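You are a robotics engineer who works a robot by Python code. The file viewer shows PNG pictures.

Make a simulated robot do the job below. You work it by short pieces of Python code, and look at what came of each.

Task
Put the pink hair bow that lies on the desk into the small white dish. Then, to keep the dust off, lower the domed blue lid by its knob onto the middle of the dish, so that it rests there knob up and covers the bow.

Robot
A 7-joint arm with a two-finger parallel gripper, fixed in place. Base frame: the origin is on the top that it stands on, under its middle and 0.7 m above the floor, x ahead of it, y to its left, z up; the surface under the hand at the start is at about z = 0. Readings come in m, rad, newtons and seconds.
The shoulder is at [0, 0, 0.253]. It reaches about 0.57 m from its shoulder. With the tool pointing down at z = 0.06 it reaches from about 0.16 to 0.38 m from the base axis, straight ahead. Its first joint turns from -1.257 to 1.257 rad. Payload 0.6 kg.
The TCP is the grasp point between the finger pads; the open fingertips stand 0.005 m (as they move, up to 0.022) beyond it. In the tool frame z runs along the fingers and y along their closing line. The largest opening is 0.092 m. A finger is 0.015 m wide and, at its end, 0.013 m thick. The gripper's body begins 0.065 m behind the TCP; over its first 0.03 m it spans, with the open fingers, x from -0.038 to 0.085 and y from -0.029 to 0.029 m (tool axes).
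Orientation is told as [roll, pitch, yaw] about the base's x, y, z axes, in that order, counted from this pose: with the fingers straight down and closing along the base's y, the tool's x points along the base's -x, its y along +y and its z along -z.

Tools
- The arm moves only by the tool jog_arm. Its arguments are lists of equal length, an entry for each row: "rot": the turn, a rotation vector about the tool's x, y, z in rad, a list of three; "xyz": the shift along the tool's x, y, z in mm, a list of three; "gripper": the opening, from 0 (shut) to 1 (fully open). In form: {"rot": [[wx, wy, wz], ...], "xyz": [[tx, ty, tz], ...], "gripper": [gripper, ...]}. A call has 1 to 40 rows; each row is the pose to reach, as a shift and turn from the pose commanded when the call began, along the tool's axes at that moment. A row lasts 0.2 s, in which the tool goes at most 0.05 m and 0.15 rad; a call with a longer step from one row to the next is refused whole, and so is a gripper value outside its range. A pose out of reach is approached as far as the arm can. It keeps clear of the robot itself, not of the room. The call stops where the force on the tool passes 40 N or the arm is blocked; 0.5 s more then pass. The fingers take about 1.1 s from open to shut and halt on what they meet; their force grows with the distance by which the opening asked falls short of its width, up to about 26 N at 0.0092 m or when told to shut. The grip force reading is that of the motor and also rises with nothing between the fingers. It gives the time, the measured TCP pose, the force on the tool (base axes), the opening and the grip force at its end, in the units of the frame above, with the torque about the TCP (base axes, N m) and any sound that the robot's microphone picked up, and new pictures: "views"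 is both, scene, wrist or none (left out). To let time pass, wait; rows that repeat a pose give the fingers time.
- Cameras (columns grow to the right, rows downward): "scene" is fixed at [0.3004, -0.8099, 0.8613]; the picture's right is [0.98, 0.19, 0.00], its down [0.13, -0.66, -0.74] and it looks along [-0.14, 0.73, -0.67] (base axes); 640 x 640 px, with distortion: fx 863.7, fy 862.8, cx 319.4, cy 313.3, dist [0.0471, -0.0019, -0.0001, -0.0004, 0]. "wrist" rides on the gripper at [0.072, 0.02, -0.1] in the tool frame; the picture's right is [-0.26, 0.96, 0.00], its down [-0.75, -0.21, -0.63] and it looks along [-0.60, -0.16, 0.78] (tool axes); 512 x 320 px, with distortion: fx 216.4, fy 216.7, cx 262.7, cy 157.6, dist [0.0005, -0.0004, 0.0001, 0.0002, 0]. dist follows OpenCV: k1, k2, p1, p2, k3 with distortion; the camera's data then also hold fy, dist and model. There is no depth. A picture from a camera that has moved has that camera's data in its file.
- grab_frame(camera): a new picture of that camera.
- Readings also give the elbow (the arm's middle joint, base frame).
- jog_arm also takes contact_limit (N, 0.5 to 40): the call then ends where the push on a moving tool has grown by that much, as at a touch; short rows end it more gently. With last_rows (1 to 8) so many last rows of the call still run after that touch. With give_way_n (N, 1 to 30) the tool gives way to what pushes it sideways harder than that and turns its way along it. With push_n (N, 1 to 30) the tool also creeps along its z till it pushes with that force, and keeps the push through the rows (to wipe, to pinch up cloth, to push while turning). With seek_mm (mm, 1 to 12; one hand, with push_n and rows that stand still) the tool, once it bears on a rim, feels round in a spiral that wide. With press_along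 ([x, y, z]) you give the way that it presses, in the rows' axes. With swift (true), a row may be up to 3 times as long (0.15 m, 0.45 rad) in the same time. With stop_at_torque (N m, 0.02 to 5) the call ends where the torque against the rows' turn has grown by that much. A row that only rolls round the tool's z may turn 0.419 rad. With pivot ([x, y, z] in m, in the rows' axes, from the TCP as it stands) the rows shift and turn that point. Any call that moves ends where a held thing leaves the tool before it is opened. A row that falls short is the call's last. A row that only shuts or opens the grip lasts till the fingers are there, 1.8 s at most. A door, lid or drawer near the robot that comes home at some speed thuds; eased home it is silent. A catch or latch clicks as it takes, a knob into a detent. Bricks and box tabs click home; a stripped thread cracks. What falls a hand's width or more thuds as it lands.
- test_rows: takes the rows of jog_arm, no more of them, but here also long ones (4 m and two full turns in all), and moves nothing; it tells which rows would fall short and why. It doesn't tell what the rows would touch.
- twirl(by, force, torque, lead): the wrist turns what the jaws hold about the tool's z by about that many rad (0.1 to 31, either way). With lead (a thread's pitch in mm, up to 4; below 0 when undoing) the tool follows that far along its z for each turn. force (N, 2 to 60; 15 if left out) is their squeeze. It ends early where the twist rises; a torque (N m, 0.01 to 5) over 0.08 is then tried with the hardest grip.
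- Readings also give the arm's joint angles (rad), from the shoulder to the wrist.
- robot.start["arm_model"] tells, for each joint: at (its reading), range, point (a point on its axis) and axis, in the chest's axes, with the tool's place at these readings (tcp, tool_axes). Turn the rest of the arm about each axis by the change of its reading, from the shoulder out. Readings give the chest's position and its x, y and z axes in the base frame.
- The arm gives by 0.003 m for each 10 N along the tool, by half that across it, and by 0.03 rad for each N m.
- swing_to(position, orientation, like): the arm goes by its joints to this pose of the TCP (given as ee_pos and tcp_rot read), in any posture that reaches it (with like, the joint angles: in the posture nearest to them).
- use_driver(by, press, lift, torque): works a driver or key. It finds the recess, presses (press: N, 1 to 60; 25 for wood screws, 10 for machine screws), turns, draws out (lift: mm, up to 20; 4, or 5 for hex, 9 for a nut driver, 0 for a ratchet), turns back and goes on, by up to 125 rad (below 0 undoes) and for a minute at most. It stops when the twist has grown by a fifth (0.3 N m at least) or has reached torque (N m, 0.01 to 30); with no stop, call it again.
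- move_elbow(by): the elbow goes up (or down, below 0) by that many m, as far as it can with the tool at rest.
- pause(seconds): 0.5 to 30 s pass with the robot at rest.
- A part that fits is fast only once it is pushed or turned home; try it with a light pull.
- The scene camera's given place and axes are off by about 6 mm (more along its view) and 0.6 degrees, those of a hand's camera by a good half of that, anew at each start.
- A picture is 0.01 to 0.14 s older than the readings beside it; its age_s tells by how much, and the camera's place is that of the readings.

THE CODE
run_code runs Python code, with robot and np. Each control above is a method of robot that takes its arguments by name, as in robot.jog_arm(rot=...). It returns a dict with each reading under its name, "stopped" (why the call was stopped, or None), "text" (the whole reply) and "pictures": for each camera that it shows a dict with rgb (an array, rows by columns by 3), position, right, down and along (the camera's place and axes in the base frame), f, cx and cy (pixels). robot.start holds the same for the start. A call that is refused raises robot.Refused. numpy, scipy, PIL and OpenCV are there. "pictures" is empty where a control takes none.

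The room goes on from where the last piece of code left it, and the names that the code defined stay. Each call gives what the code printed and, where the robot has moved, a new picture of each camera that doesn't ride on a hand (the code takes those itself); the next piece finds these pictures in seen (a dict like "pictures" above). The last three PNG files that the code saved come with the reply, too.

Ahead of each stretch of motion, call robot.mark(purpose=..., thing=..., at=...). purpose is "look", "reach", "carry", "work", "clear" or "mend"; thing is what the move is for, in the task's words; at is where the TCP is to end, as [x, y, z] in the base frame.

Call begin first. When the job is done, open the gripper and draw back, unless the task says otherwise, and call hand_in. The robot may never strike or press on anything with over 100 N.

Request:
begin()

```text
The code runs in /workdir/runs/start0.
t: 0.0
ee_pos: [0.2035, 0.0112, 0.337]
tcp_rot: [-0.003, 0.001, 0.0]
ft_force: [0.7, 0.3, 0.6]
wrist_torque: [-0.02, 0.01, 0.02]
opening: 0.092
gripper_force: 0.0
joint angles: [-0.033, 0.035, 0.023, 1.225, -0.014, 1.881, 0.068]
elbow: [0.0299, 0.001, 0.4398]
chest position: [0.0003, 0.0001, 0.2538]
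chest axes: [[1.0, -0.0002, 0.0], [0.0002, 1.0, 0.0], [0.0, 0.0, 1.0]]
at 0 s; pictures: scene
```

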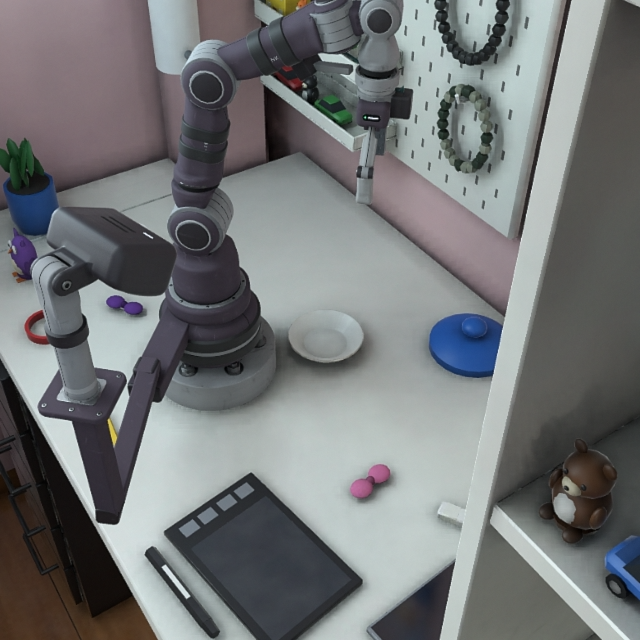

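```python
from PIL import Image
import cv2
print(robot.start.keys())
print(robot.start['arm_model'])
s=robot.grab_frame(camera='scene'); w=robot.grab_frame(camera='wrist')
print(s.keys()); print(s['text']); print(w['text'])
S=s['pictures']['scene']; W=w['pictures']['wrist']
print({k:v for k,v in S.items() if k!='rgb'}); print({k:v for k,v in W.items() if k!='rgb'})
Image.fromarray(W['rgb']).resize((1536,960),Image.BICUBIC).save('w0.png')
Image.fromarray(S['rgb'][270:550,260:540]).resize((1120,1120),Image.BICUBIC).save('s0.png')
```

```text
dict_keys(['stopped', 'text', 't', 'ee_pos', 'tcp_rot', 'ft_force', 'wrist_torque', 'opening', 'gripper_force', 'joint angles', 'elbow', 'chest position', 'chest axes', 'pictures', 'arm_model'])
{'at': [-0.03264, 0.03491, 0.02234, 1.22592, -0.01344, 1.88077, 0.06824], 'range': [[-1.20428, 1.20428], [-1.46608, 2.05949], [-2.56563, 2.56563], [0.03491, 2.56563], [-1.46608, 1.46608], [-2.00713, 2.00713], [-3.00197, 3.00197]], 'point': [[0.0, 0.0, -0.103], [0.0, 0.0, 0.0], [0.002, 0.0001, 0.057], [0.0292, 0.0015, 0.1891], [0.1582, 0.0085, 0.2542], [0.2029, 0.0116, 0.2686], [0.2029, 0.0114, 0.2106]], 'axis': [[0.0, 0.0, -1.0], [-0.0326, 0.9995, 0.0], [0.0348, 0.0011, 0.9994], [-0.0548, 0.9985, 0.0008], [0.3045, 0.0175, -0.9523], [-0.0676, 0.9977, -0.0033], [0.0003, -0.0033, -1.0]], 'slides': [False, False, False, False, False, False, False], 'tcp': [0.203, 0.011, 0.0846], 'tool_axes': [[-1.0, 0.0005, -0.0003], [0.0005, 1.0, -0.0033], [0.0003, -0.0033, -1.0]]}
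dict_keys(['stopped', 'text', 'taken', 'pictures'])
taken
taken
{'position': array([ 0.3004, -0.8099,  0.8613]), 'right': array([0.9822, 0.1877, 0.    ]), 'down': array([ 0.1254, -0.6561, -0.7442]), 'along': array([-0.1397,  0.7309, -0.668 ]), 'f': 863.7, 'cx': 319.4, 'cy': 313.3, 'fy': 862.8, 'dist': array([ 0.0471, -0.0019, -0.0001, -0.0004,  0.    ]), 'model': 'radial', 'age_s': 0.092}
{'position': array([0.1316, 0.0297, 0.4383]), 'right': array([ 0.2639,  0.9646, -0.0026]), 'down': array([ 0.7527, -0.2042,  0.6259]), 'along': array([ 0.6032, -0.1671, -0.7799]), 'f': 216.4, 'cx': 262.7, 'cy': 157.6, 'fy': 216.7, 'dist': array([ 0.0005, -0.0004,  0.0001,  0.0002,  0.    ]), 'model': 'radial', 'age_s': 0.028}
at 0 s; pictures: w0.png, s0.png
```

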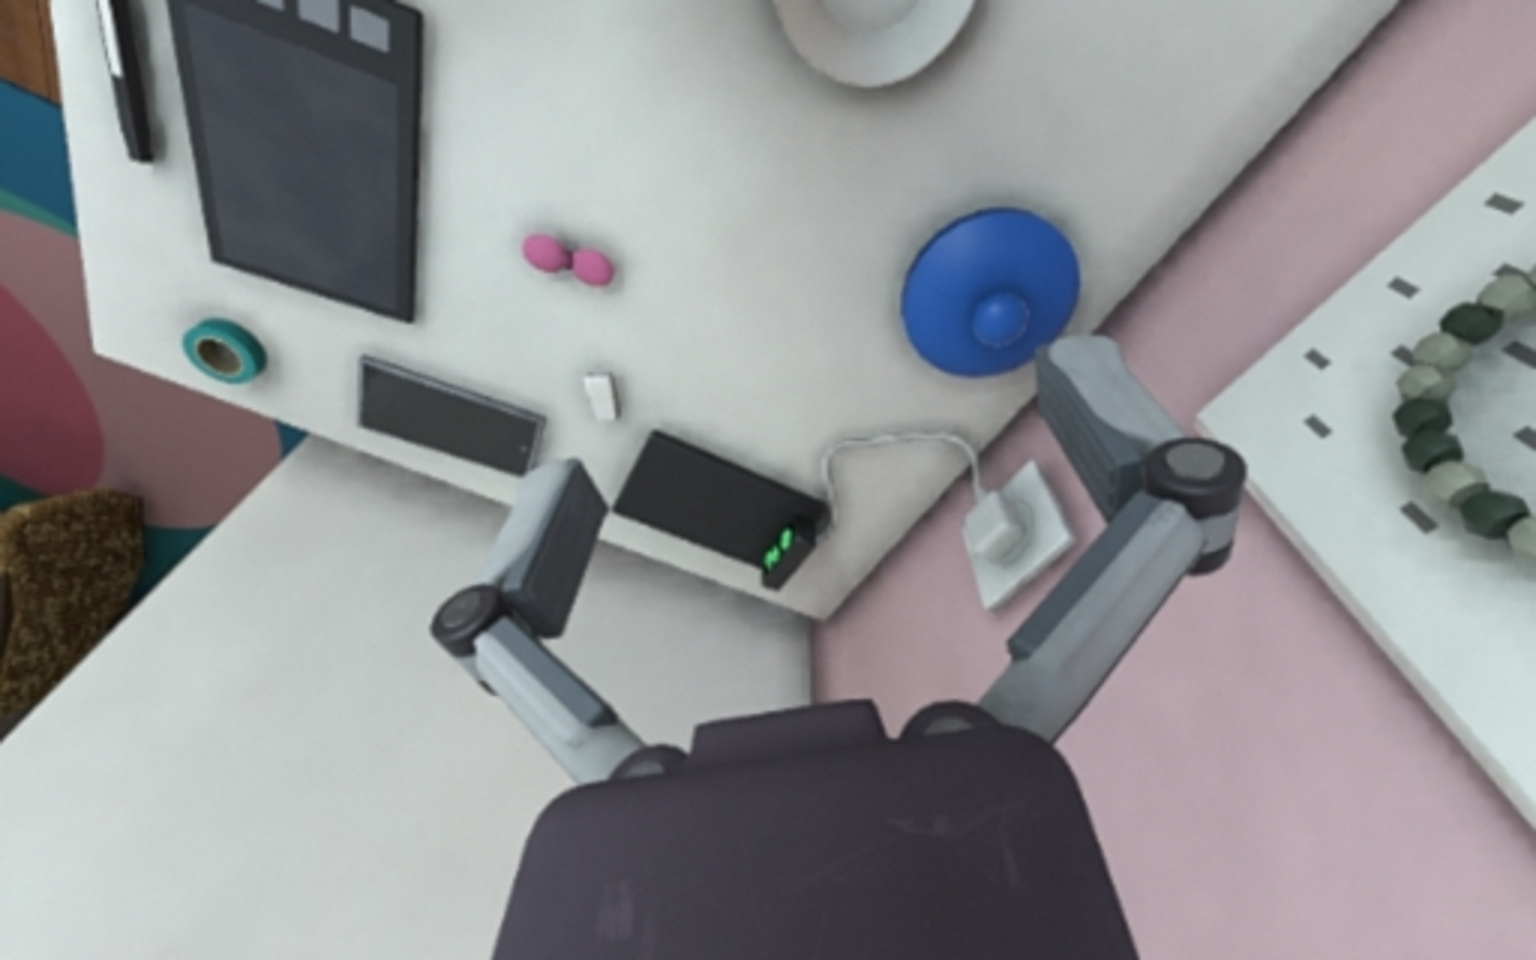

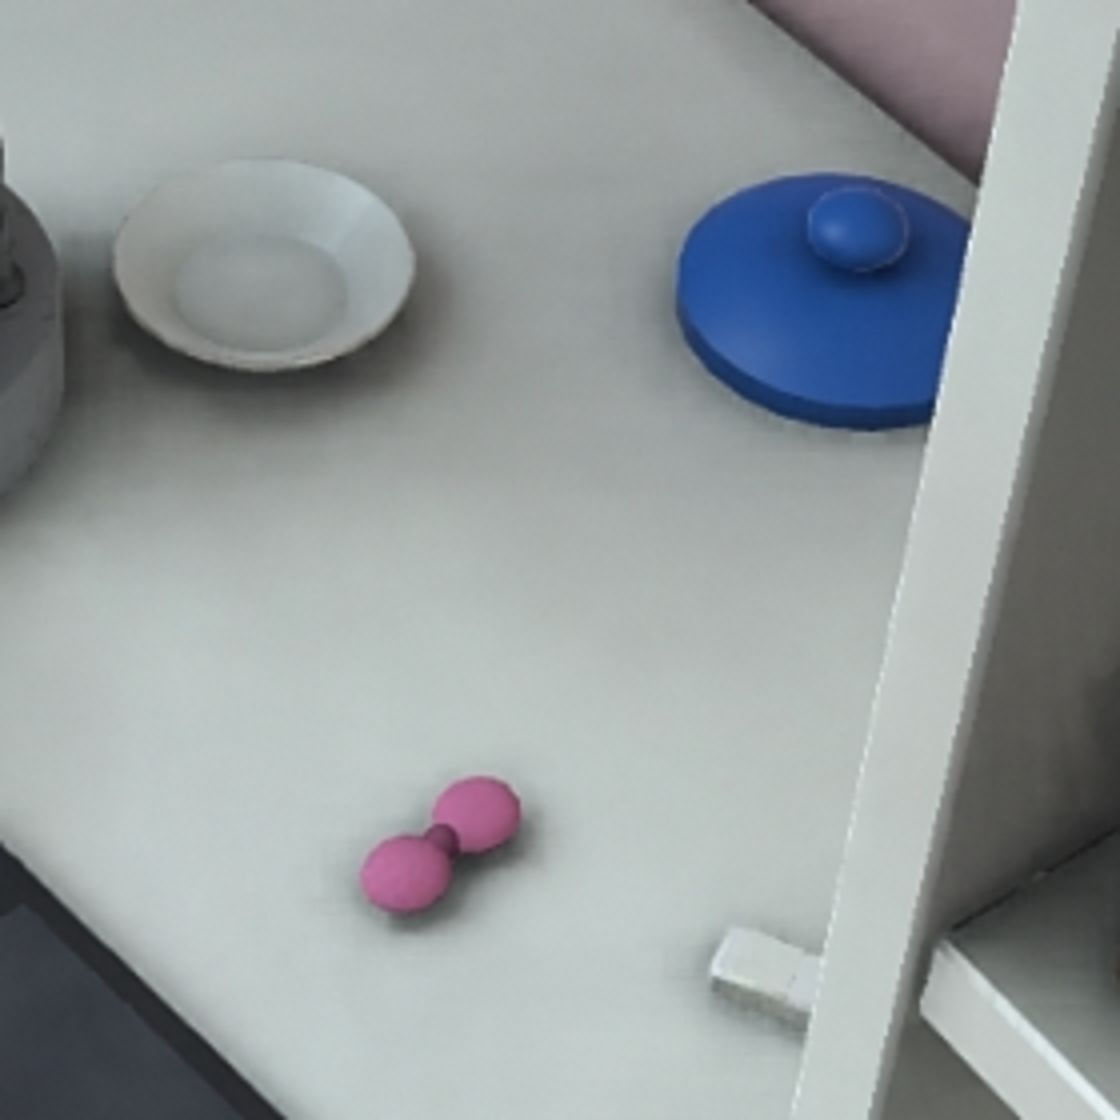

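```python
from scipy.spatial.transform import Rotation as Rot
from scipy.optimize import least_squares
np.set_printoptions(precision=4,suppress=True)
def K(c): return np.array([[c['f'],0,c['cx']],[0,c.get('fy',c['f']),c['cy']],[0,0,1]])
def RC(c): return np.array([c['right'],c['down'],c['along']])
def ray(c,uv):
    p=cv2.undistortPoints(np.array([[uv]],float),K(c),np.array(c['dist'],float))[0,0]
    d=RC(c).T@np.array([p[0],p[1],1]); return d/np.linalg.norm(d)
def onz(c,uv,z=0):
    d=ray(c,uv); p=np.array(c['position']); return p+d*(z-p[2])/d[2]
def proj(c,P):
    P=np.atleast_2d(P); q=(P-np.array(c['position']))@RC(c).T
    return cv2.projectPoints(q.reshape(-1,1,3),np.zeros(3),np.zeros(3),K(c),np.array(c['dist'],float))[0].reshape(-1,2)
def tri(*obs):
    A=np.zeros((3,3));b=np.zeros(3)
    for c,uv in obs:
        d=ray(c,uv);M=np.eye(3)-np.outer(d,d);A+=M;b+=M@np.array(c['position'])
    P=np.linalg.solve(A,b)
    return P,[proj(c,P)[0]-uv for c,uv in obs]
def s0(u,v): return (260+(u+.5)/4-.5,270+(v+.5)/4-.5)
def w0(u,v): return ((u+.5)/3-.5,(v+.5)/3-.5)
print('lobe1',tri((S,s0(405,873)),(W,w0(545,253))))
print('lobe2',tri((S,s0(477,813)),(W,w0(593,267))))
print('knot',tri((S,s0(441,841)),(W,w0(569,260))))
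print('knob',tri((S,s0(858,229)),(W,w0(1000,320))))
for z in (0,0.008,0.016):
    print(z,onz(S,s0(405,873),z),onz(W,w0(545,253),z),onz(S,s0(477,813),z),onz(W,w0(593,267),z))
print('tablet corner',tri((S,(361,581)),(W,w0(414,321))))
print('tablet corner2',tri((S,(252,474)),(W,w0(424,12))))
for z in (0.01,0.02,0.03):
    print('dish',z,[onz(S,s0(*p),z) for p in [(113,265),(416,265),(265,158),(265,371)]], [onz(W,w0(*p),z) for p in [(776,5),(870,86),(973,5)]])
```

```text
lobe1 (array([ 0.2349, -0.1726,  0.0051]), [array([ 4.2368, -0.5175]), array([-1.7479, -2.3096])])
lobe2 (array([ 0.2527, -0.1458,  0.0048]), [array([ 3.7932, -0.6298]), array([-1.5043, -2.0649])])
knot (array([ 0.2436, -0.159 ,  0.0055]), [array([ 3.9809, -0.5714]), array([-1.6105, -2.1708])])
knob (array([0.3499, 0.1123, 0.0338]), [array([ 2.4373, -1.5326]), array([-1.2171, -1.626 ])])
0 [ 0.2296 -0.1706  0.    ] [ 0.2413 -0.1739  0.    ] [ 0.248 -0.144 -0.   ] [ 0.2588 -0.1466  0.    ]
0.008 [ 0.2302 -0.1765  0.008 ] [ 0.2393 -0.1701  0.008 ] [ 0.2485 -0.1502  0.008 ] [ 0.2565 -0.1434  0.008 ]
0.016 [ 0.2309 -0.1824  0.016 ] [ 0.2373 -0.1664  0.016 ] [ 0.249  -0.1564  0.016 ] [ 0.2542 -0.1402  0.016 ]
tablet corner (array([ 0.2549, -0.2922, -0.0004]), [array([ 5.7996, -0.6103]), array([-2.2998, -2.5107])])
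tablet corner2 (array([ 0.0985, -0.1741, -0.0011]), [array([3.4797, 0.4684]), array([-2.0452, -2.911 ])])
dish 0.01 [array([0.0871, 0.0654, 0.01  ]), array([0.1937, 0.0858, 0.01  ]), array([0.1301, 0.1325, 0.01  ]), array([0.1503, 0.023 , 0.01  ])] [array([0.1507, 0.016 , 0.01  ]), array([0.2011, 0.0575, 0.01  ]), array([0.1786, 0.1177, 0.01  ])]
dish 0.02 [array([0.0896, 0.0552, 0.02  ]), array([0.195 , 0.0753, 0.02  ]), array([0.1321, 0.1214, 0.02  ]), array([0.1521, 0.0132, 0.02  ])] [array([0.1503, 0.0163, 0.02  ]), array([0.1994, 0.0568, 0.02  ]), array([0.1775, 0.1157, 0.02  ])]
dish 0.03 [array([0.0921, 0.0449, 0.03  ]), array([0.1962, 0.0648, 0.03  ]), array([0.1341, 0.1103, 0.03  ]), array([0.1539, 0.0035, 0.03  ])] [array([0.1498, 0.0166, 0.03  ]), array([0.1978, 0.0562, 0.03  ]), array([0.1764, 0.1136, 0.03  ])]
at 0 s; pictures: none, as the robot has not moved
```

```python
def crop(c,box,k,name,pts=(),lines=()):
    x0,y0,x1,y1=box
    im=np.array(Image.fromarray(c['rgb'][y0:y1,x0:x1]).resize(((x1-x0)*k,(y1-y0)*k),Image.BICUBIC)).copy()
    for P in pts:
        for u,v in proj(c,P):
            cv2.circle(im,(int(round((u-x0+.5)*k-.5)),int(round((v-y0+.5)*k-.5))),2,(255,0,0),-1)
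    for P in lines:
        uv=(proj(c,P)-[x0,y0]+.5)*k-.5
        cv2.polylines(im,[np.round(uv).astype(np.int32)],False,(255,255,0),1)
    Image.fromarray(im).save(name)
def circ(c,r,n=60):
    a=np.linspace(0,2*np.pi,n); return np.array(c)+r*np.c_[np.cos(a),np.sin(a),0*a]
def avg(cam,n=6):
    fr=[robot.grab_frame(camera=cam)['pictures'][cam] for _ in range(n)]
    c=dict(fr[-1]); c['rgb']=np.mean([f['rgb'] for f in fr],0).round().astype(np.uint8); return c
S=avg('scene');W=avg('wrist')
T=np.array(robot.start['ee_pos'])
L=[]
for s_ in(-1,1):
    L.append(T+np.array([[-.0075,s_*.046,-.005],[.0075,s_*.046,-.005],[.0075,s_*.059,-.005],[-.0075,s_*.059,-.005],[-.0075,s_*.046,-.005]]))
crop(S,(320,90,430,220),8,'a.png',pts=[T],lines=L)
crop(S,(140,190,300,420),5,'b.png',pts=[[0,0,0],[0,0,.253],[0,-.04,.253]],lines=[circ([0,0,0],.08),circ([0,0,.04],.08)])
crop(W,(120,80,440,260),5,'c.png',pts=[T],lines=L)
```

```text
at 0 s; pictures: a.png, b.png, c.png
```

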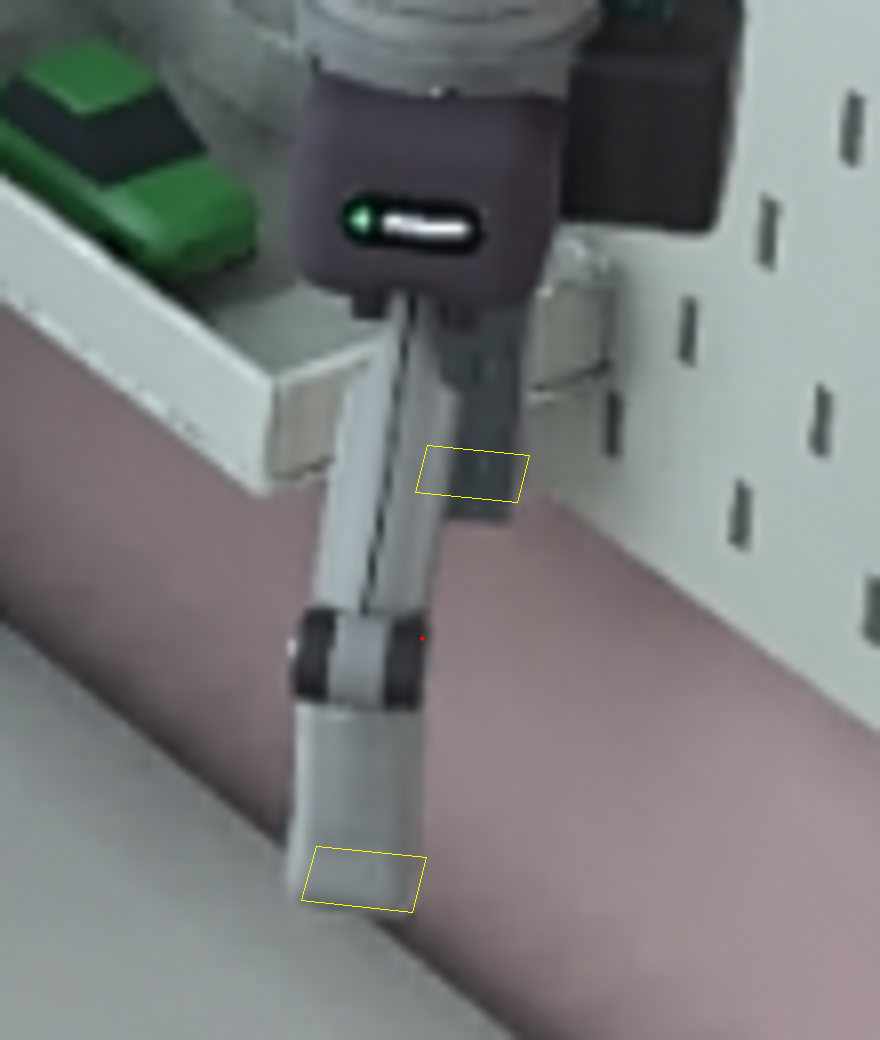

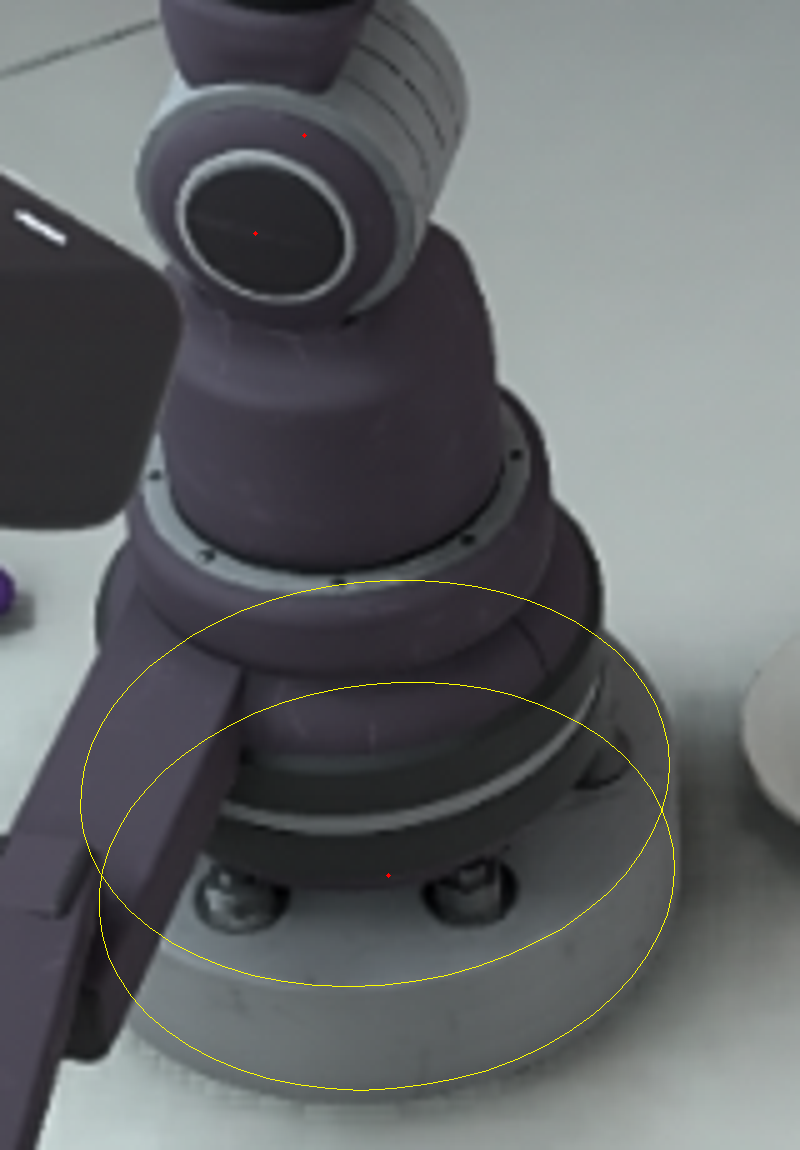

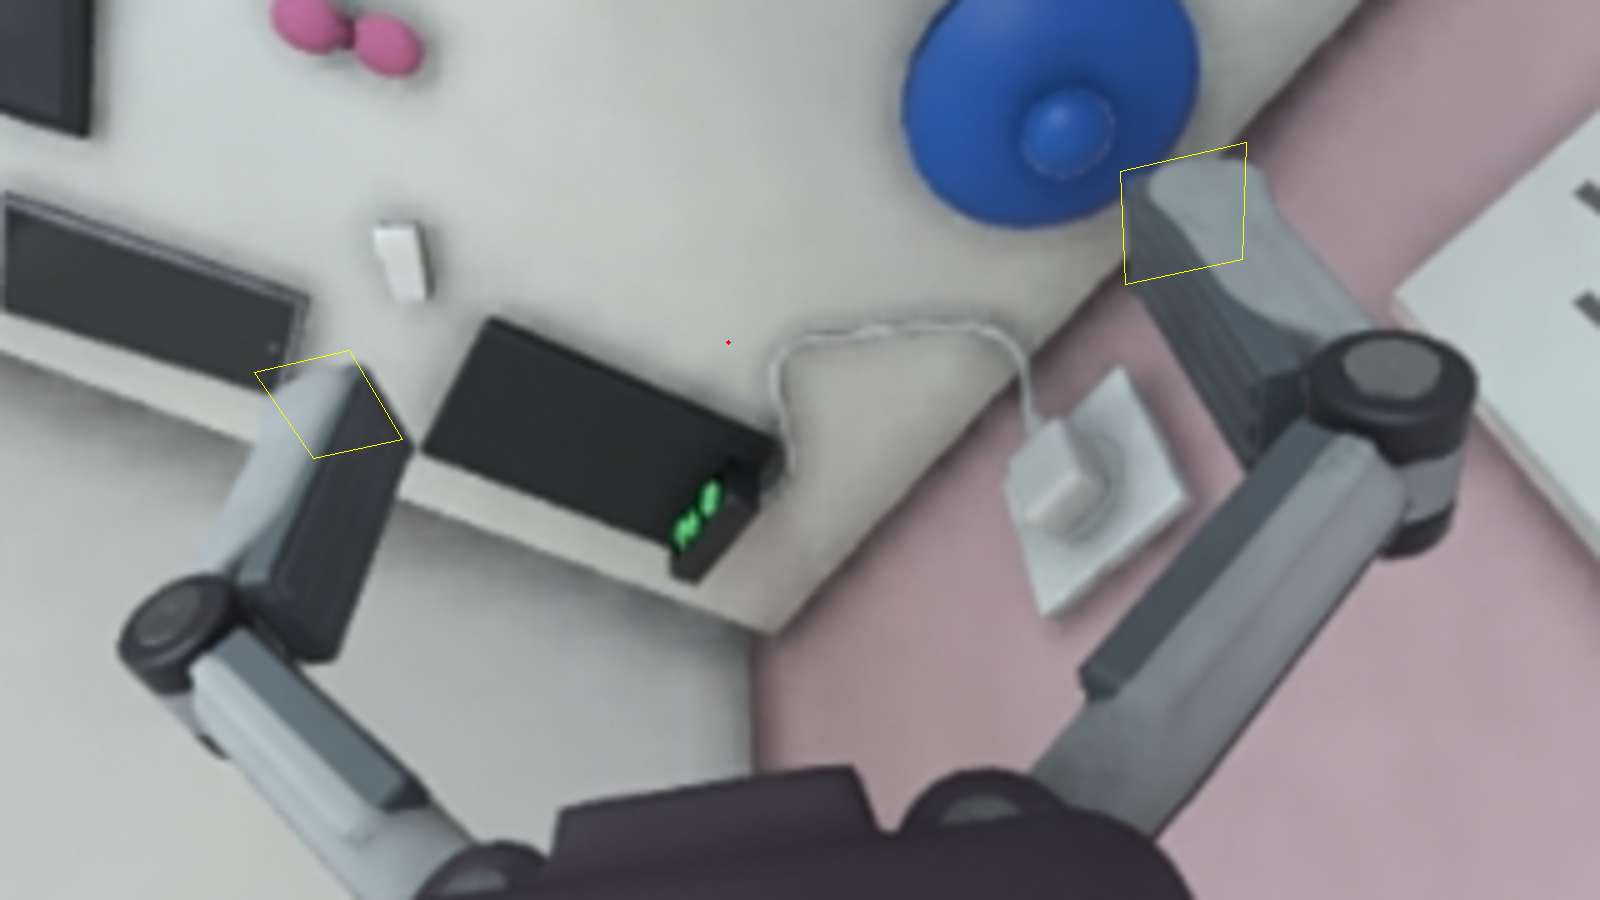

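```python
R0=np.diag([-1.,1,-1])
def Rof(rpy): return Rot.from_euler('xyz',rpy).as_matrix()@R0
last=robot.start
def pose(r=None):
    r=r or last; return np.array(r['ee_pos'],float),Rof(r['tcp_rot'])
def rows(Ps,Rs,gs):
    p,R=pose()
    return dict(xyz=[(R.T@(np.array(P)-p)*1000).tolist() for P in Ps],rot=[Rot.from_matrix(R.T@Q).as_rotvec().tolist() for Q in Rs],gripper=[float(g) for g in gs])
def Ry(deg): return Rof([0,0,np.radians(deg)])
def test(lst):
    r=robot.test_rows(**rows([l[0] for l in lst],[Ry(l[1]) for l in lst],[.5]*len(lst))); print(r['text']); return r
print('wall',[onz(S,p) for p in [(302,153),(447,270),(504,316)]],[onz(W,w0(*p)) for p in [(1398,2),(1100,330),(825,620),(605,540),(95,352)]])
print('peg corner',tri((S,(508,238)),(W,w0(1198,414))))
test([([.241,-.16,.09],56),([.241,-.16,.024],56),([.241,-.16,.09],56),([.142,.066,.09],114),([.142,.066,.03],114),([.142,.066,.1],114),([.348,.112,.11],100),([.348,.112,.045],100),([.348,.112,.1],100),([.142,.066,.1],114),([.142,.066,.055],114),([.16,.066,.2],114)])
test([([.241,-.16,.09],56),([.142,.066,.03],90),([.142,.066,.03],75),([.142,.066,.03],56)])
```

```text
wall [array([0.0035, 0.5696, 0.    ]), array([0.299, 0.271, 0.   ]), array([0.3906, 0.178 , 0.    ])] [array([0.2395, 0.3435, 0.    ]), array([0.4   , 0.1917, 0.    ]), array([ 0.6712, -0.0798, -0.    ]), array([ 0.5022, -0.253 ,  0.    ]), array([ 0.2196, -0.5391,  0.    ])]
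peg corner (array([0.3789, 0.1913, 0.1367]), [array([ 1.8164, -2.1269]), array([-1.8278, -1.6775])])
every row is in reach
every row is in reach
at 0 s; pictures: scene
```

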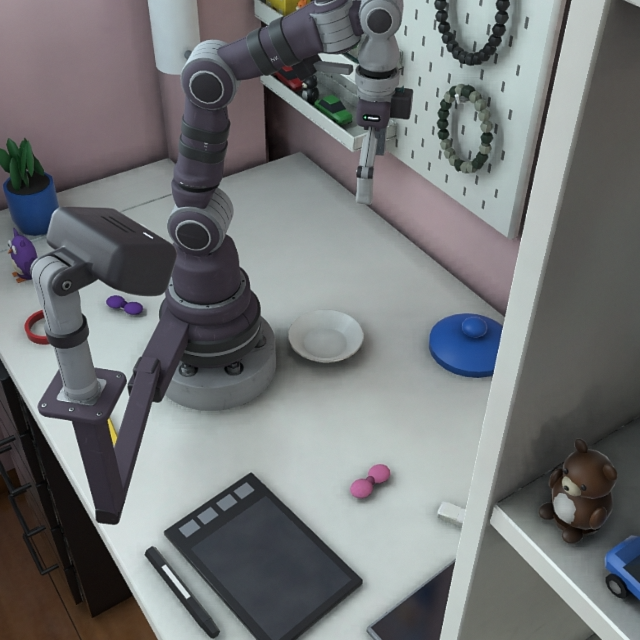

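```python
from scipy.spatial.transform import Slerp
from math import comb
def ease(t): return .5-.5*np.cos(np.pi*t)
def path(ctrl,yaw,g0,g1,n,gspan=(0,1),rspan=(0,1),Rend=None):
    p,R=pose(); C=np.array([p]+list(ctrl),float); m=len(C)-1
    u=np.linspace(0,1,600); B=sum(comb(m,i)*(u**i*(1-u)**(m-i))[:,None]*C[i] for i in range(m+1))
    s=np.r_[0,np.cumsum(np.linalg.norm(np.diff(B,axis=0),axis=1))]; s/=s[-1]
    t=np.arange(1,n+1)/n; e=ease(t)
    Ps=np.c_[[np.interp(e,s,B[:,k]) for k in range(3)]].T
    sl=Slerp([0,1],Rot.from_matrix([R,Ry(yaw) if Rend is None else Rend]))
    Rs=sl(ease(np.clip((t-rspan[0])/(rspan[1]-rspan[0]),0,1))).as_matrix()
    gs=g0+(g1-g0)*np.clip((t-gspan[0])/(gspan[1]-gspan[0]),0,1)
    return rows(Ps,Rs,gs)
def go(rw,**kw):
    global last
    last=robot.jog_arm(**rw,**kw); print(last['text']); return last
W0=W;S0=S
tgt=[.241,-.160,.07]
robot.mark(purpose='reach',thing='pink hair bow',at=tgt)
go(path([[.241,-.16,.19],tgt],56,1,.5,14))
W1=avg('wrist');S1=avg('scene');r1=last
crop(W1,(0,0,512,320),3,'a.png',pts=[[.241,-.16,.007],last['ee_pos']])
crop(S1,(310,390,430,520),8,'b.png',pts=[[.241,-.16,.007],last['ee_pos']])
```

```text
t: 3.4
ee_pos: [0.2405, -0.1604, 0.0707]
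tcp_rot: [0.001, -0.002, 0.979]
ft_force: [0.8, 0.3, -0.1]
wrist_torque: [-0.04, 0.01, 0.0]
opening: 0.0466
gripper_force: 0.2
joint angles: [0.396, 0.764, -0.333, 1.649, -0.311, 0.733, -1.408]
elbow: [0.1328, -0.0636, 0.3744]
joints allow a turn about the tool's z of: [5.236, -2.094]
chest position: [0.0003, 0.0001, 0.2538]
chest axes: [[1.0, 0.0, 0.0], [0.0, 1.0, 0.0], [0.0, 0.0, 1.0]]
at 3 s; pictures: scene, a.png, b.png
```

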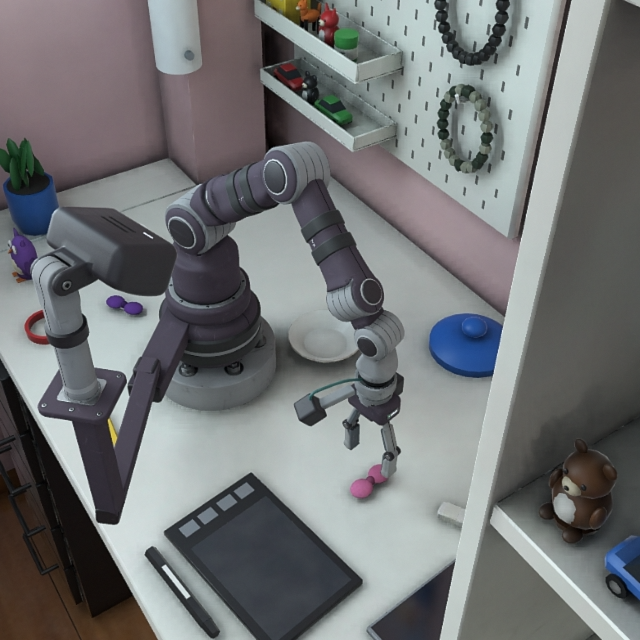

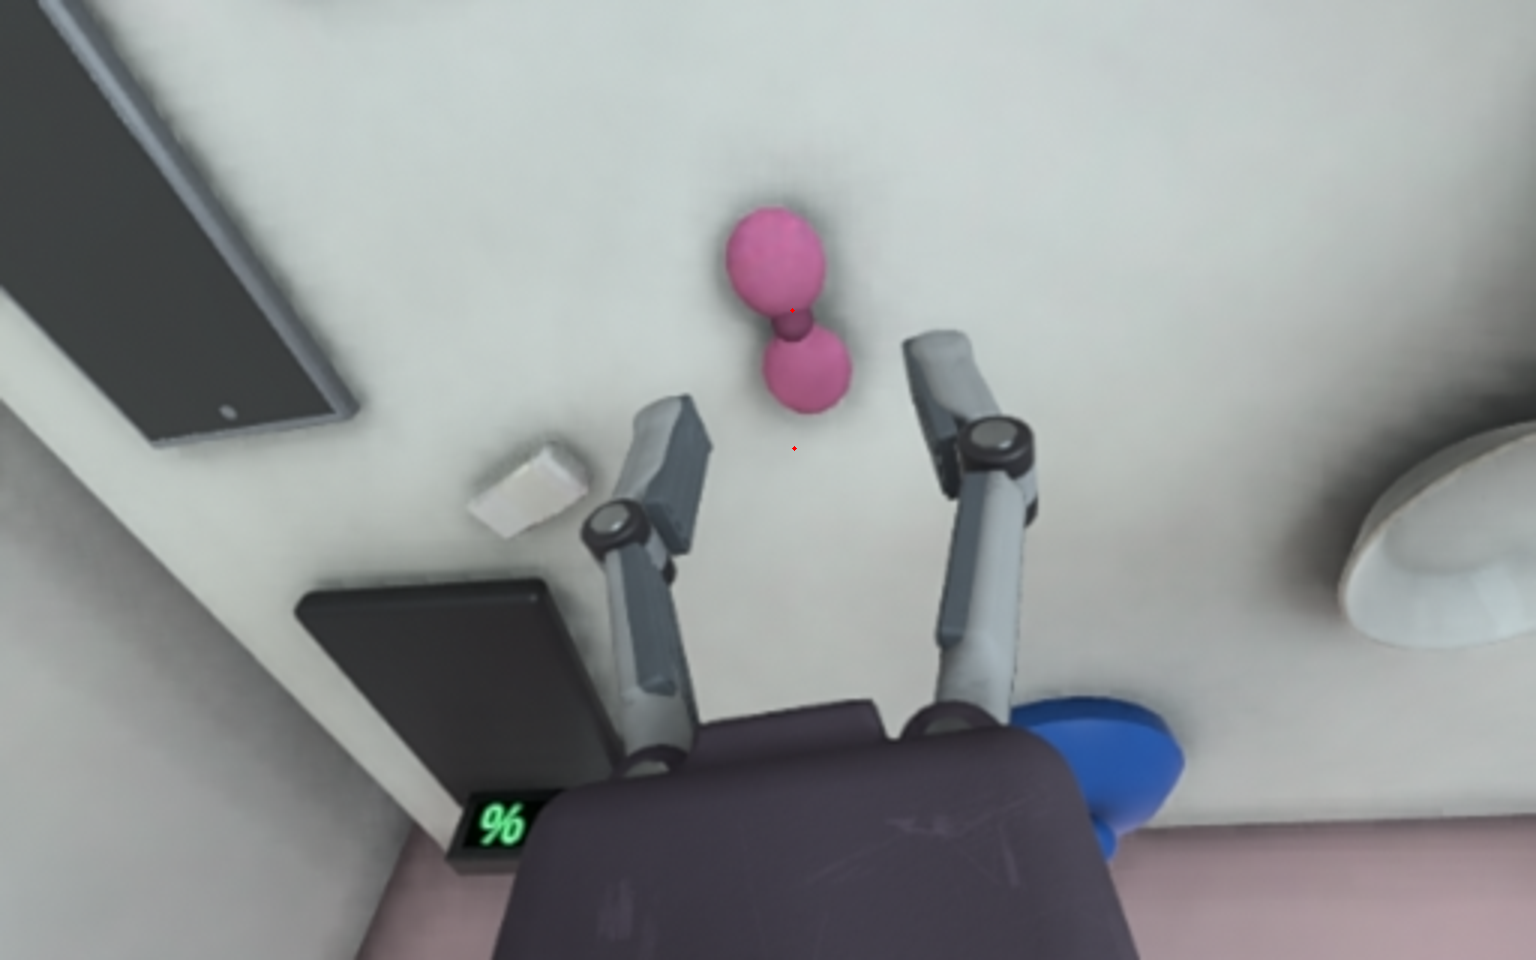

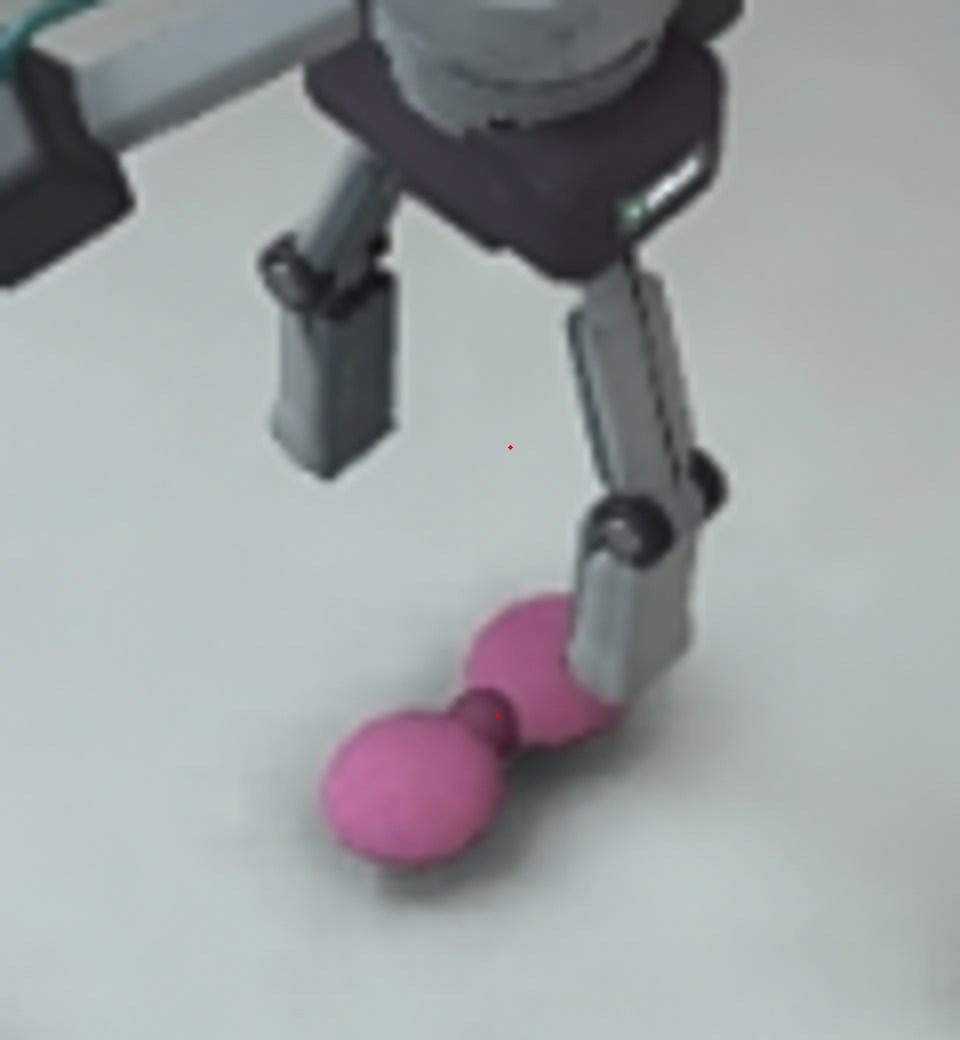

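```python
def cr(x0,y0,k): return lambda u,v:(x0+(u+.5)/k-.5,y0+(v+.5)/k-.5)
c0=cr(120,80,5); s1=cr(310,390,8); sa=cr(320,90,8)
r0=robot.start
def corr(c,x,r=None):
    d=dict(c)
    if r is None: dp,dr=x[0:3],x[3:6]
    else:
        R=pose(r)[1]; dp,dr=R@x[6:9],R@x[9:12]
    Q=Rot.from_rotvec(dr).as_matrix()
    d['position']=np.array(c['position'])+dp
    for k in('right','down','along'): d[k]=Q@np.array(c[k])
    return d
views={'S':(S0,None),'W0':(W0,r0),'W1':(W1,r1)}
pts={'l1':{'S':s0(405,873),'W0':w0(545,253),'W1':w0(776,262)},
'l2':{'S':s0(477,813),'W0':w0(593,267),'W1':w0(807,368)},
'knot':{'S':s1(483,724),'W0':w0(569,260),'W1':w0(793,321)},
'tab1':{'S':(361,581),'W0':w0(414,321)},
'knob':{'S':s0(858,229),'W0':w0(1000,320)},
'peg':{'S':(508,238),'W0':w0(1198,414)},
'dot':{'W0':c0(272,348),'W1':w0(228,412)}}
# finger corners: view, reading, side, xsign, outer, uv, ext index
fing=[('W0',r0,-1,1,0,c0(360,362),0),('W0',r0,-1,-1,0,c0(414,448),0),('W0',r0,1,1,0,c0(1122,180),0),
('W1',r1,-1,1,0,w0(688,395),1),('W1',r1,-1,-1,0,w0(712,445),1),('W1',r1,1,1,0,w0(904,343),1),
('S',r1,1,1,0,s1(328,480),1),('S',r1,1,-1,0,s1(396,428),1),('S',r1,-1,1,0,s1(567,664),1),('S',r0,1,-1,0,sa(511,523),0)]
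def ba():
    names=list(pts)
    P0=[tri(*[(views[v][0],uv) for v,uv in pts[n].items()])[0] for n in names]
    def res(x):
        cs={k:corr(c,x,r) for k,(c,r) in views.items()}
        o=[x[0:3]/.005,x[3:6]/.007,x[6:9]/.003,x[9:12]/.005,[(x[12]-.005)/.0005]]
        for i,n in enumerate(names):
            for v,uv in pts[n].items(): o.append((proj(cs[v],x[14+3*i:17+3*i])[0]-uv)/(1. if n in('tab1','peg') else .5))
        for v,r,sd,xs,ou,uv,e in fing:
            p,R=pose(r); P=p+R@[xs*.0075,sd*(r['opening']/2+ou*.013),x[12+e]]
            o.append((proj(cs[v],P)[0]-uv)/.8)
        return np.concatenate(o)
    sol=least_squares(res,np.r_[np.zeros(12),.005,.019,np.ravel(P0)],x_scale=.001)
    x=sol.x; print(x[:14],'cost',sol.cost); print(np.round(sol.fun,1))
    out={n:x[14+3*i:17+3*i] for i,n in enumerate(names)}; print(out); return x,out
X,PP=ba()
d=PP['l2']-PP['l1'];print(np.degrees(np.arctan2(d[1],d[0])),(PP['l1']+PP['l2'])/2)
c=corr(W1,X,r1)
print(np.linalg.norm(onz(c,w0(727,268),.007)-onz(c,w0(825,255),.007)),onz(c,w0(768,208),.007),onz(c,w0(817,412),.007))
```

```text
[ 0.0015 -0.0017  0.0038  0.0007 -0.0062  0.0041  0.001  -0.     -0.0008
  0.0031  0.0075  0.006   0.0051  0.0207] cost 9.262268733303669
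[ 0.3 -0.3  0.8  0.1 -0.9  0.6  0.3 -0.  -0.3  0.6  1.5  1.2  0.1 -0.1
  0.3 -0.5 -0.6 -0.   0.4 -0.3  0.4 -0.1 -0.   0.1  0.4  0.2 -0.2 -0.
  0.   0.  -0.2  0.4 -0.  -0.4 -0.6 -0.1  0.1  0.1  0.2  0.  -0.  -0.
 -0.   0.  -0.  -0.   0.   0.8 -0.4  0.5 -0.   1.1  0.1 -0.2 -0.5 -0.4
  1.1 -1.9 -0.6  0.4  0.3  0.5 -0.1 -0.7 -0.6 -0.2 -0.6]
{'l1': array([ 0.2339, -0.1736,  0.0058]), 'l2': array([ 0.252 , -0.1469,  0.0055]), 'knot': array([ 0.2431, -0.1599,  0.0064]), 'tab1': array([ 0.2537, -0.2934,  0.0001]), 'knob': array([0.3496, 0.1114, 0.0348]), 'peg': array([0.3788, 0.1908, 0.1376]), 'dot': array([ 0.3752, -0.2704,  0.0078])}
55.91566408717998 [ 0.243  -0.1603  0.0057]
0.02548850603539562 [ 0.2244 -0.184   0.007 ] [ 0.2606 -0.1354  0.007 ]
at 3 s; pictures: none, as the robot has not moved
```

```python
tgt=[.2430,-.1601,.0242]
robot.mark(purpose='reach',thing='pink hair bow',at=tgt)
rw=path([[.243,-.1601,.05],tgt],56,.5,.45,6)
def add(rw,g,n=1):
    for _ in range(n):
        rw['xyz'].append(rw['xyz'][-1]);rw['rot'].append(rw['rot'][-1]);rw['gripper'].append(g)
    return rw
go(add(rw,.14))
W2=avg('wrist');S2=avg('scene');r2=last
crop(corr(W2,X,r2),(0,0,512,320),3,'a.png',pts=[last['ee_pos']])
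crop(corr(S2,X),(310,390,430,520),8,'b.png',pts=[last['ee_pos']])
```

```text
t: 5.8
ee_pos: [0.2445, -0.1597, 0.0243]
tcp_rot: [-0.003, 0.006, 0.98]
ft_force: [0.5, 0.8, -1.0]
wrist_torque: [0.04, 0.02, -0.01]
opening: 0.0132
gripper_force: 0.1
joint angles: [0.401, 0.939, -0.309, 1.614, -0.293, 0.588, -1.4]
elbow: [0.1517, -0.0706, 0.3478]
joints allow a turn about the tool's z of: [5.236, -2.094]
chest position: [0.0003, 0.0001, 0.2538]
chest axes: [[1.0, 0.0, 0.0], [0.0, 1.0, 0.0], [0.0, 0.0, 1.0]]
at 6 s; pictures: scene, a.png, b.png
```

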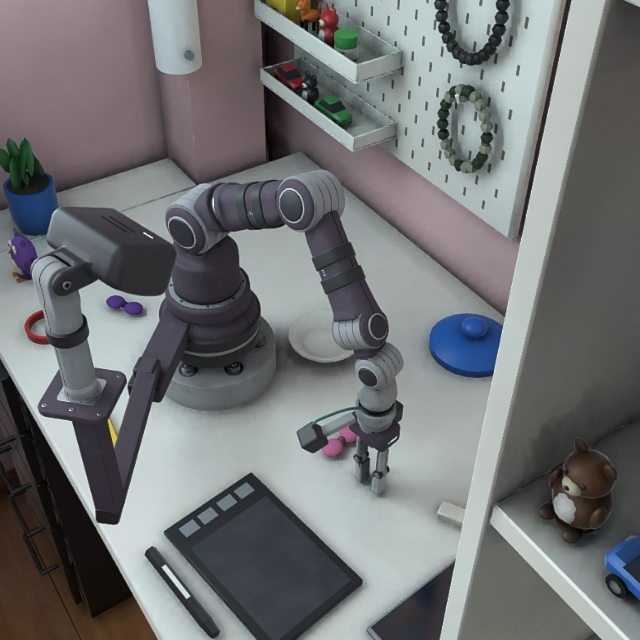

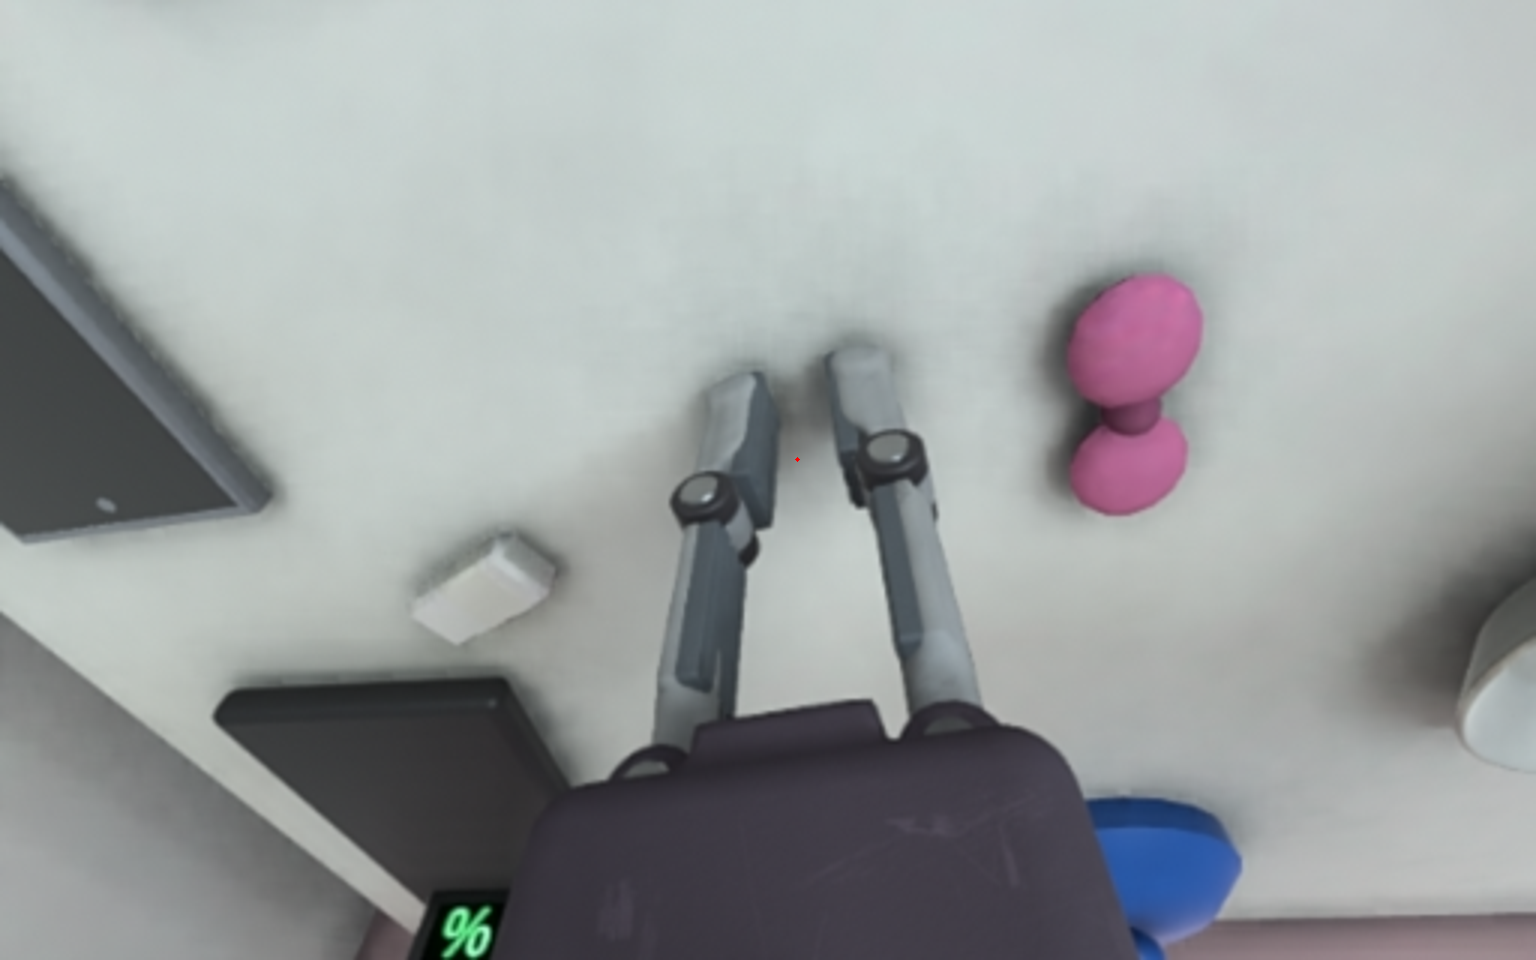

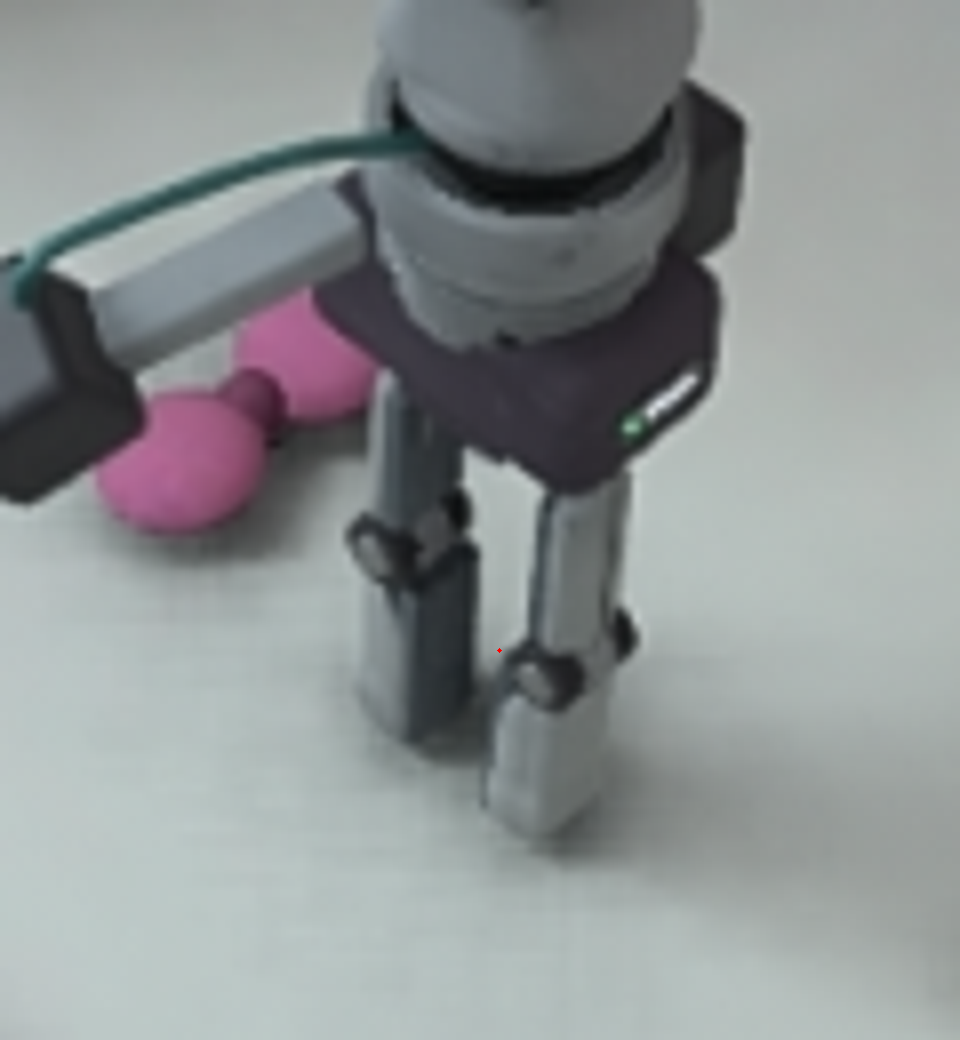

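```python
views['W2']=(W2,r2)
pts.update({'m1':{'S':s1(182,461),'W2':w0(1135,341)},'m2':{'S':s1(313,353),'W2':w0(1129,463)},'mk':{'S':s1(250,402),'W2':w0(1132,411)}})
pts['dot']['W2']=w0(106,505)
fing+=[('W2',r2,-1,1,0,w0(763,372),1),('W2',r2,1,1,0,w0(826,356),1)][:0]
X,PP=ba()
d=PP['m2']-PP['m1'];print(np.degrees(np.arctan2(d[1],d[0])),(PP['m1']+PP['m2'])/2, pose()[1].T@(PP['mk']-PP['knot']))
Wc=avg('wrist')
print(np.abs(Wc['rgb'].astype(float)-W2['rgb']).mean())
crop(corr(Wc,X,r2),(200,70,420,200),7,'a.png')
crop(corr(W1,X,r1),(200,50,340,160),8,'b.png')
```

```text
[ 0.0014 -0.0023  0.0039  0.001  -0.0064  0.0041  0.0011 -0.0002 -0.0008
  0.002   0.0069  0.0062  0.0051  0.0207] cost 10.229446260741703
[ 0.3 -0.5  0.8  0.1 -0.9  0.6  0.4 -0.1 -0.3  0.4  1.4  1.2  0.1 -0.
  0.4 -0.6 -0.7  0.   0.5 -0.2  0.5 -0.2 -0.1  0.2  0.4  0.3 -0.1 -0.1
 -0.1  0.  -0.2  0.5 -0.  -0.5 -0.7 -0.   0.   0.   0.1  0.1 -0.1 -0.1
 -0.1  0.5  0.2  0.8  0.2 -0.7 -0.3 -0.1  0.3  0.1  0.2 -0.  -0.2 -0.1
 -0.1 -0.  -0.2 -0.1 -0.1  0.9 -0.3  0.5  0.1  1.1  0.1 -0.2 -0.5 -0.4
  1.1 -2.  -0.6  0.4  0.3  0.4 -0.2 -0.8 -0.6 -0.2 -0.5]
{'l1': array([ 0.234 , -0.1735,  0.0054]), 'l2': array([ 0.2521, -0.1467,  0.0052]), 'knot': array([ 0.2432, -0.1598,  0.006 ]), 'tab1': array([ 0.2538, -0.2932, -0.0004]), 'knob': array([0.3498, 0.1117, 0.0348]), 'peg': array([0.379 , 0.191 , 0.1377]), 'dot': array([ 0.3765, -0.2705,  0.0063]), 'm1': array([ 0.188 , -0.1154,  0.0018]), 'm2': array([ 0.2054, -0.0939,  0.0077]), 'mk': array([ 0.1973, -0.1061,  0.008 ])}
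51.03225844459986 [ 0.1967 -0.1046  0.0047] [-0.019   0.068  -0.0024]
2.590041097005208
at 6 s; pictures: a.png, b.png
```

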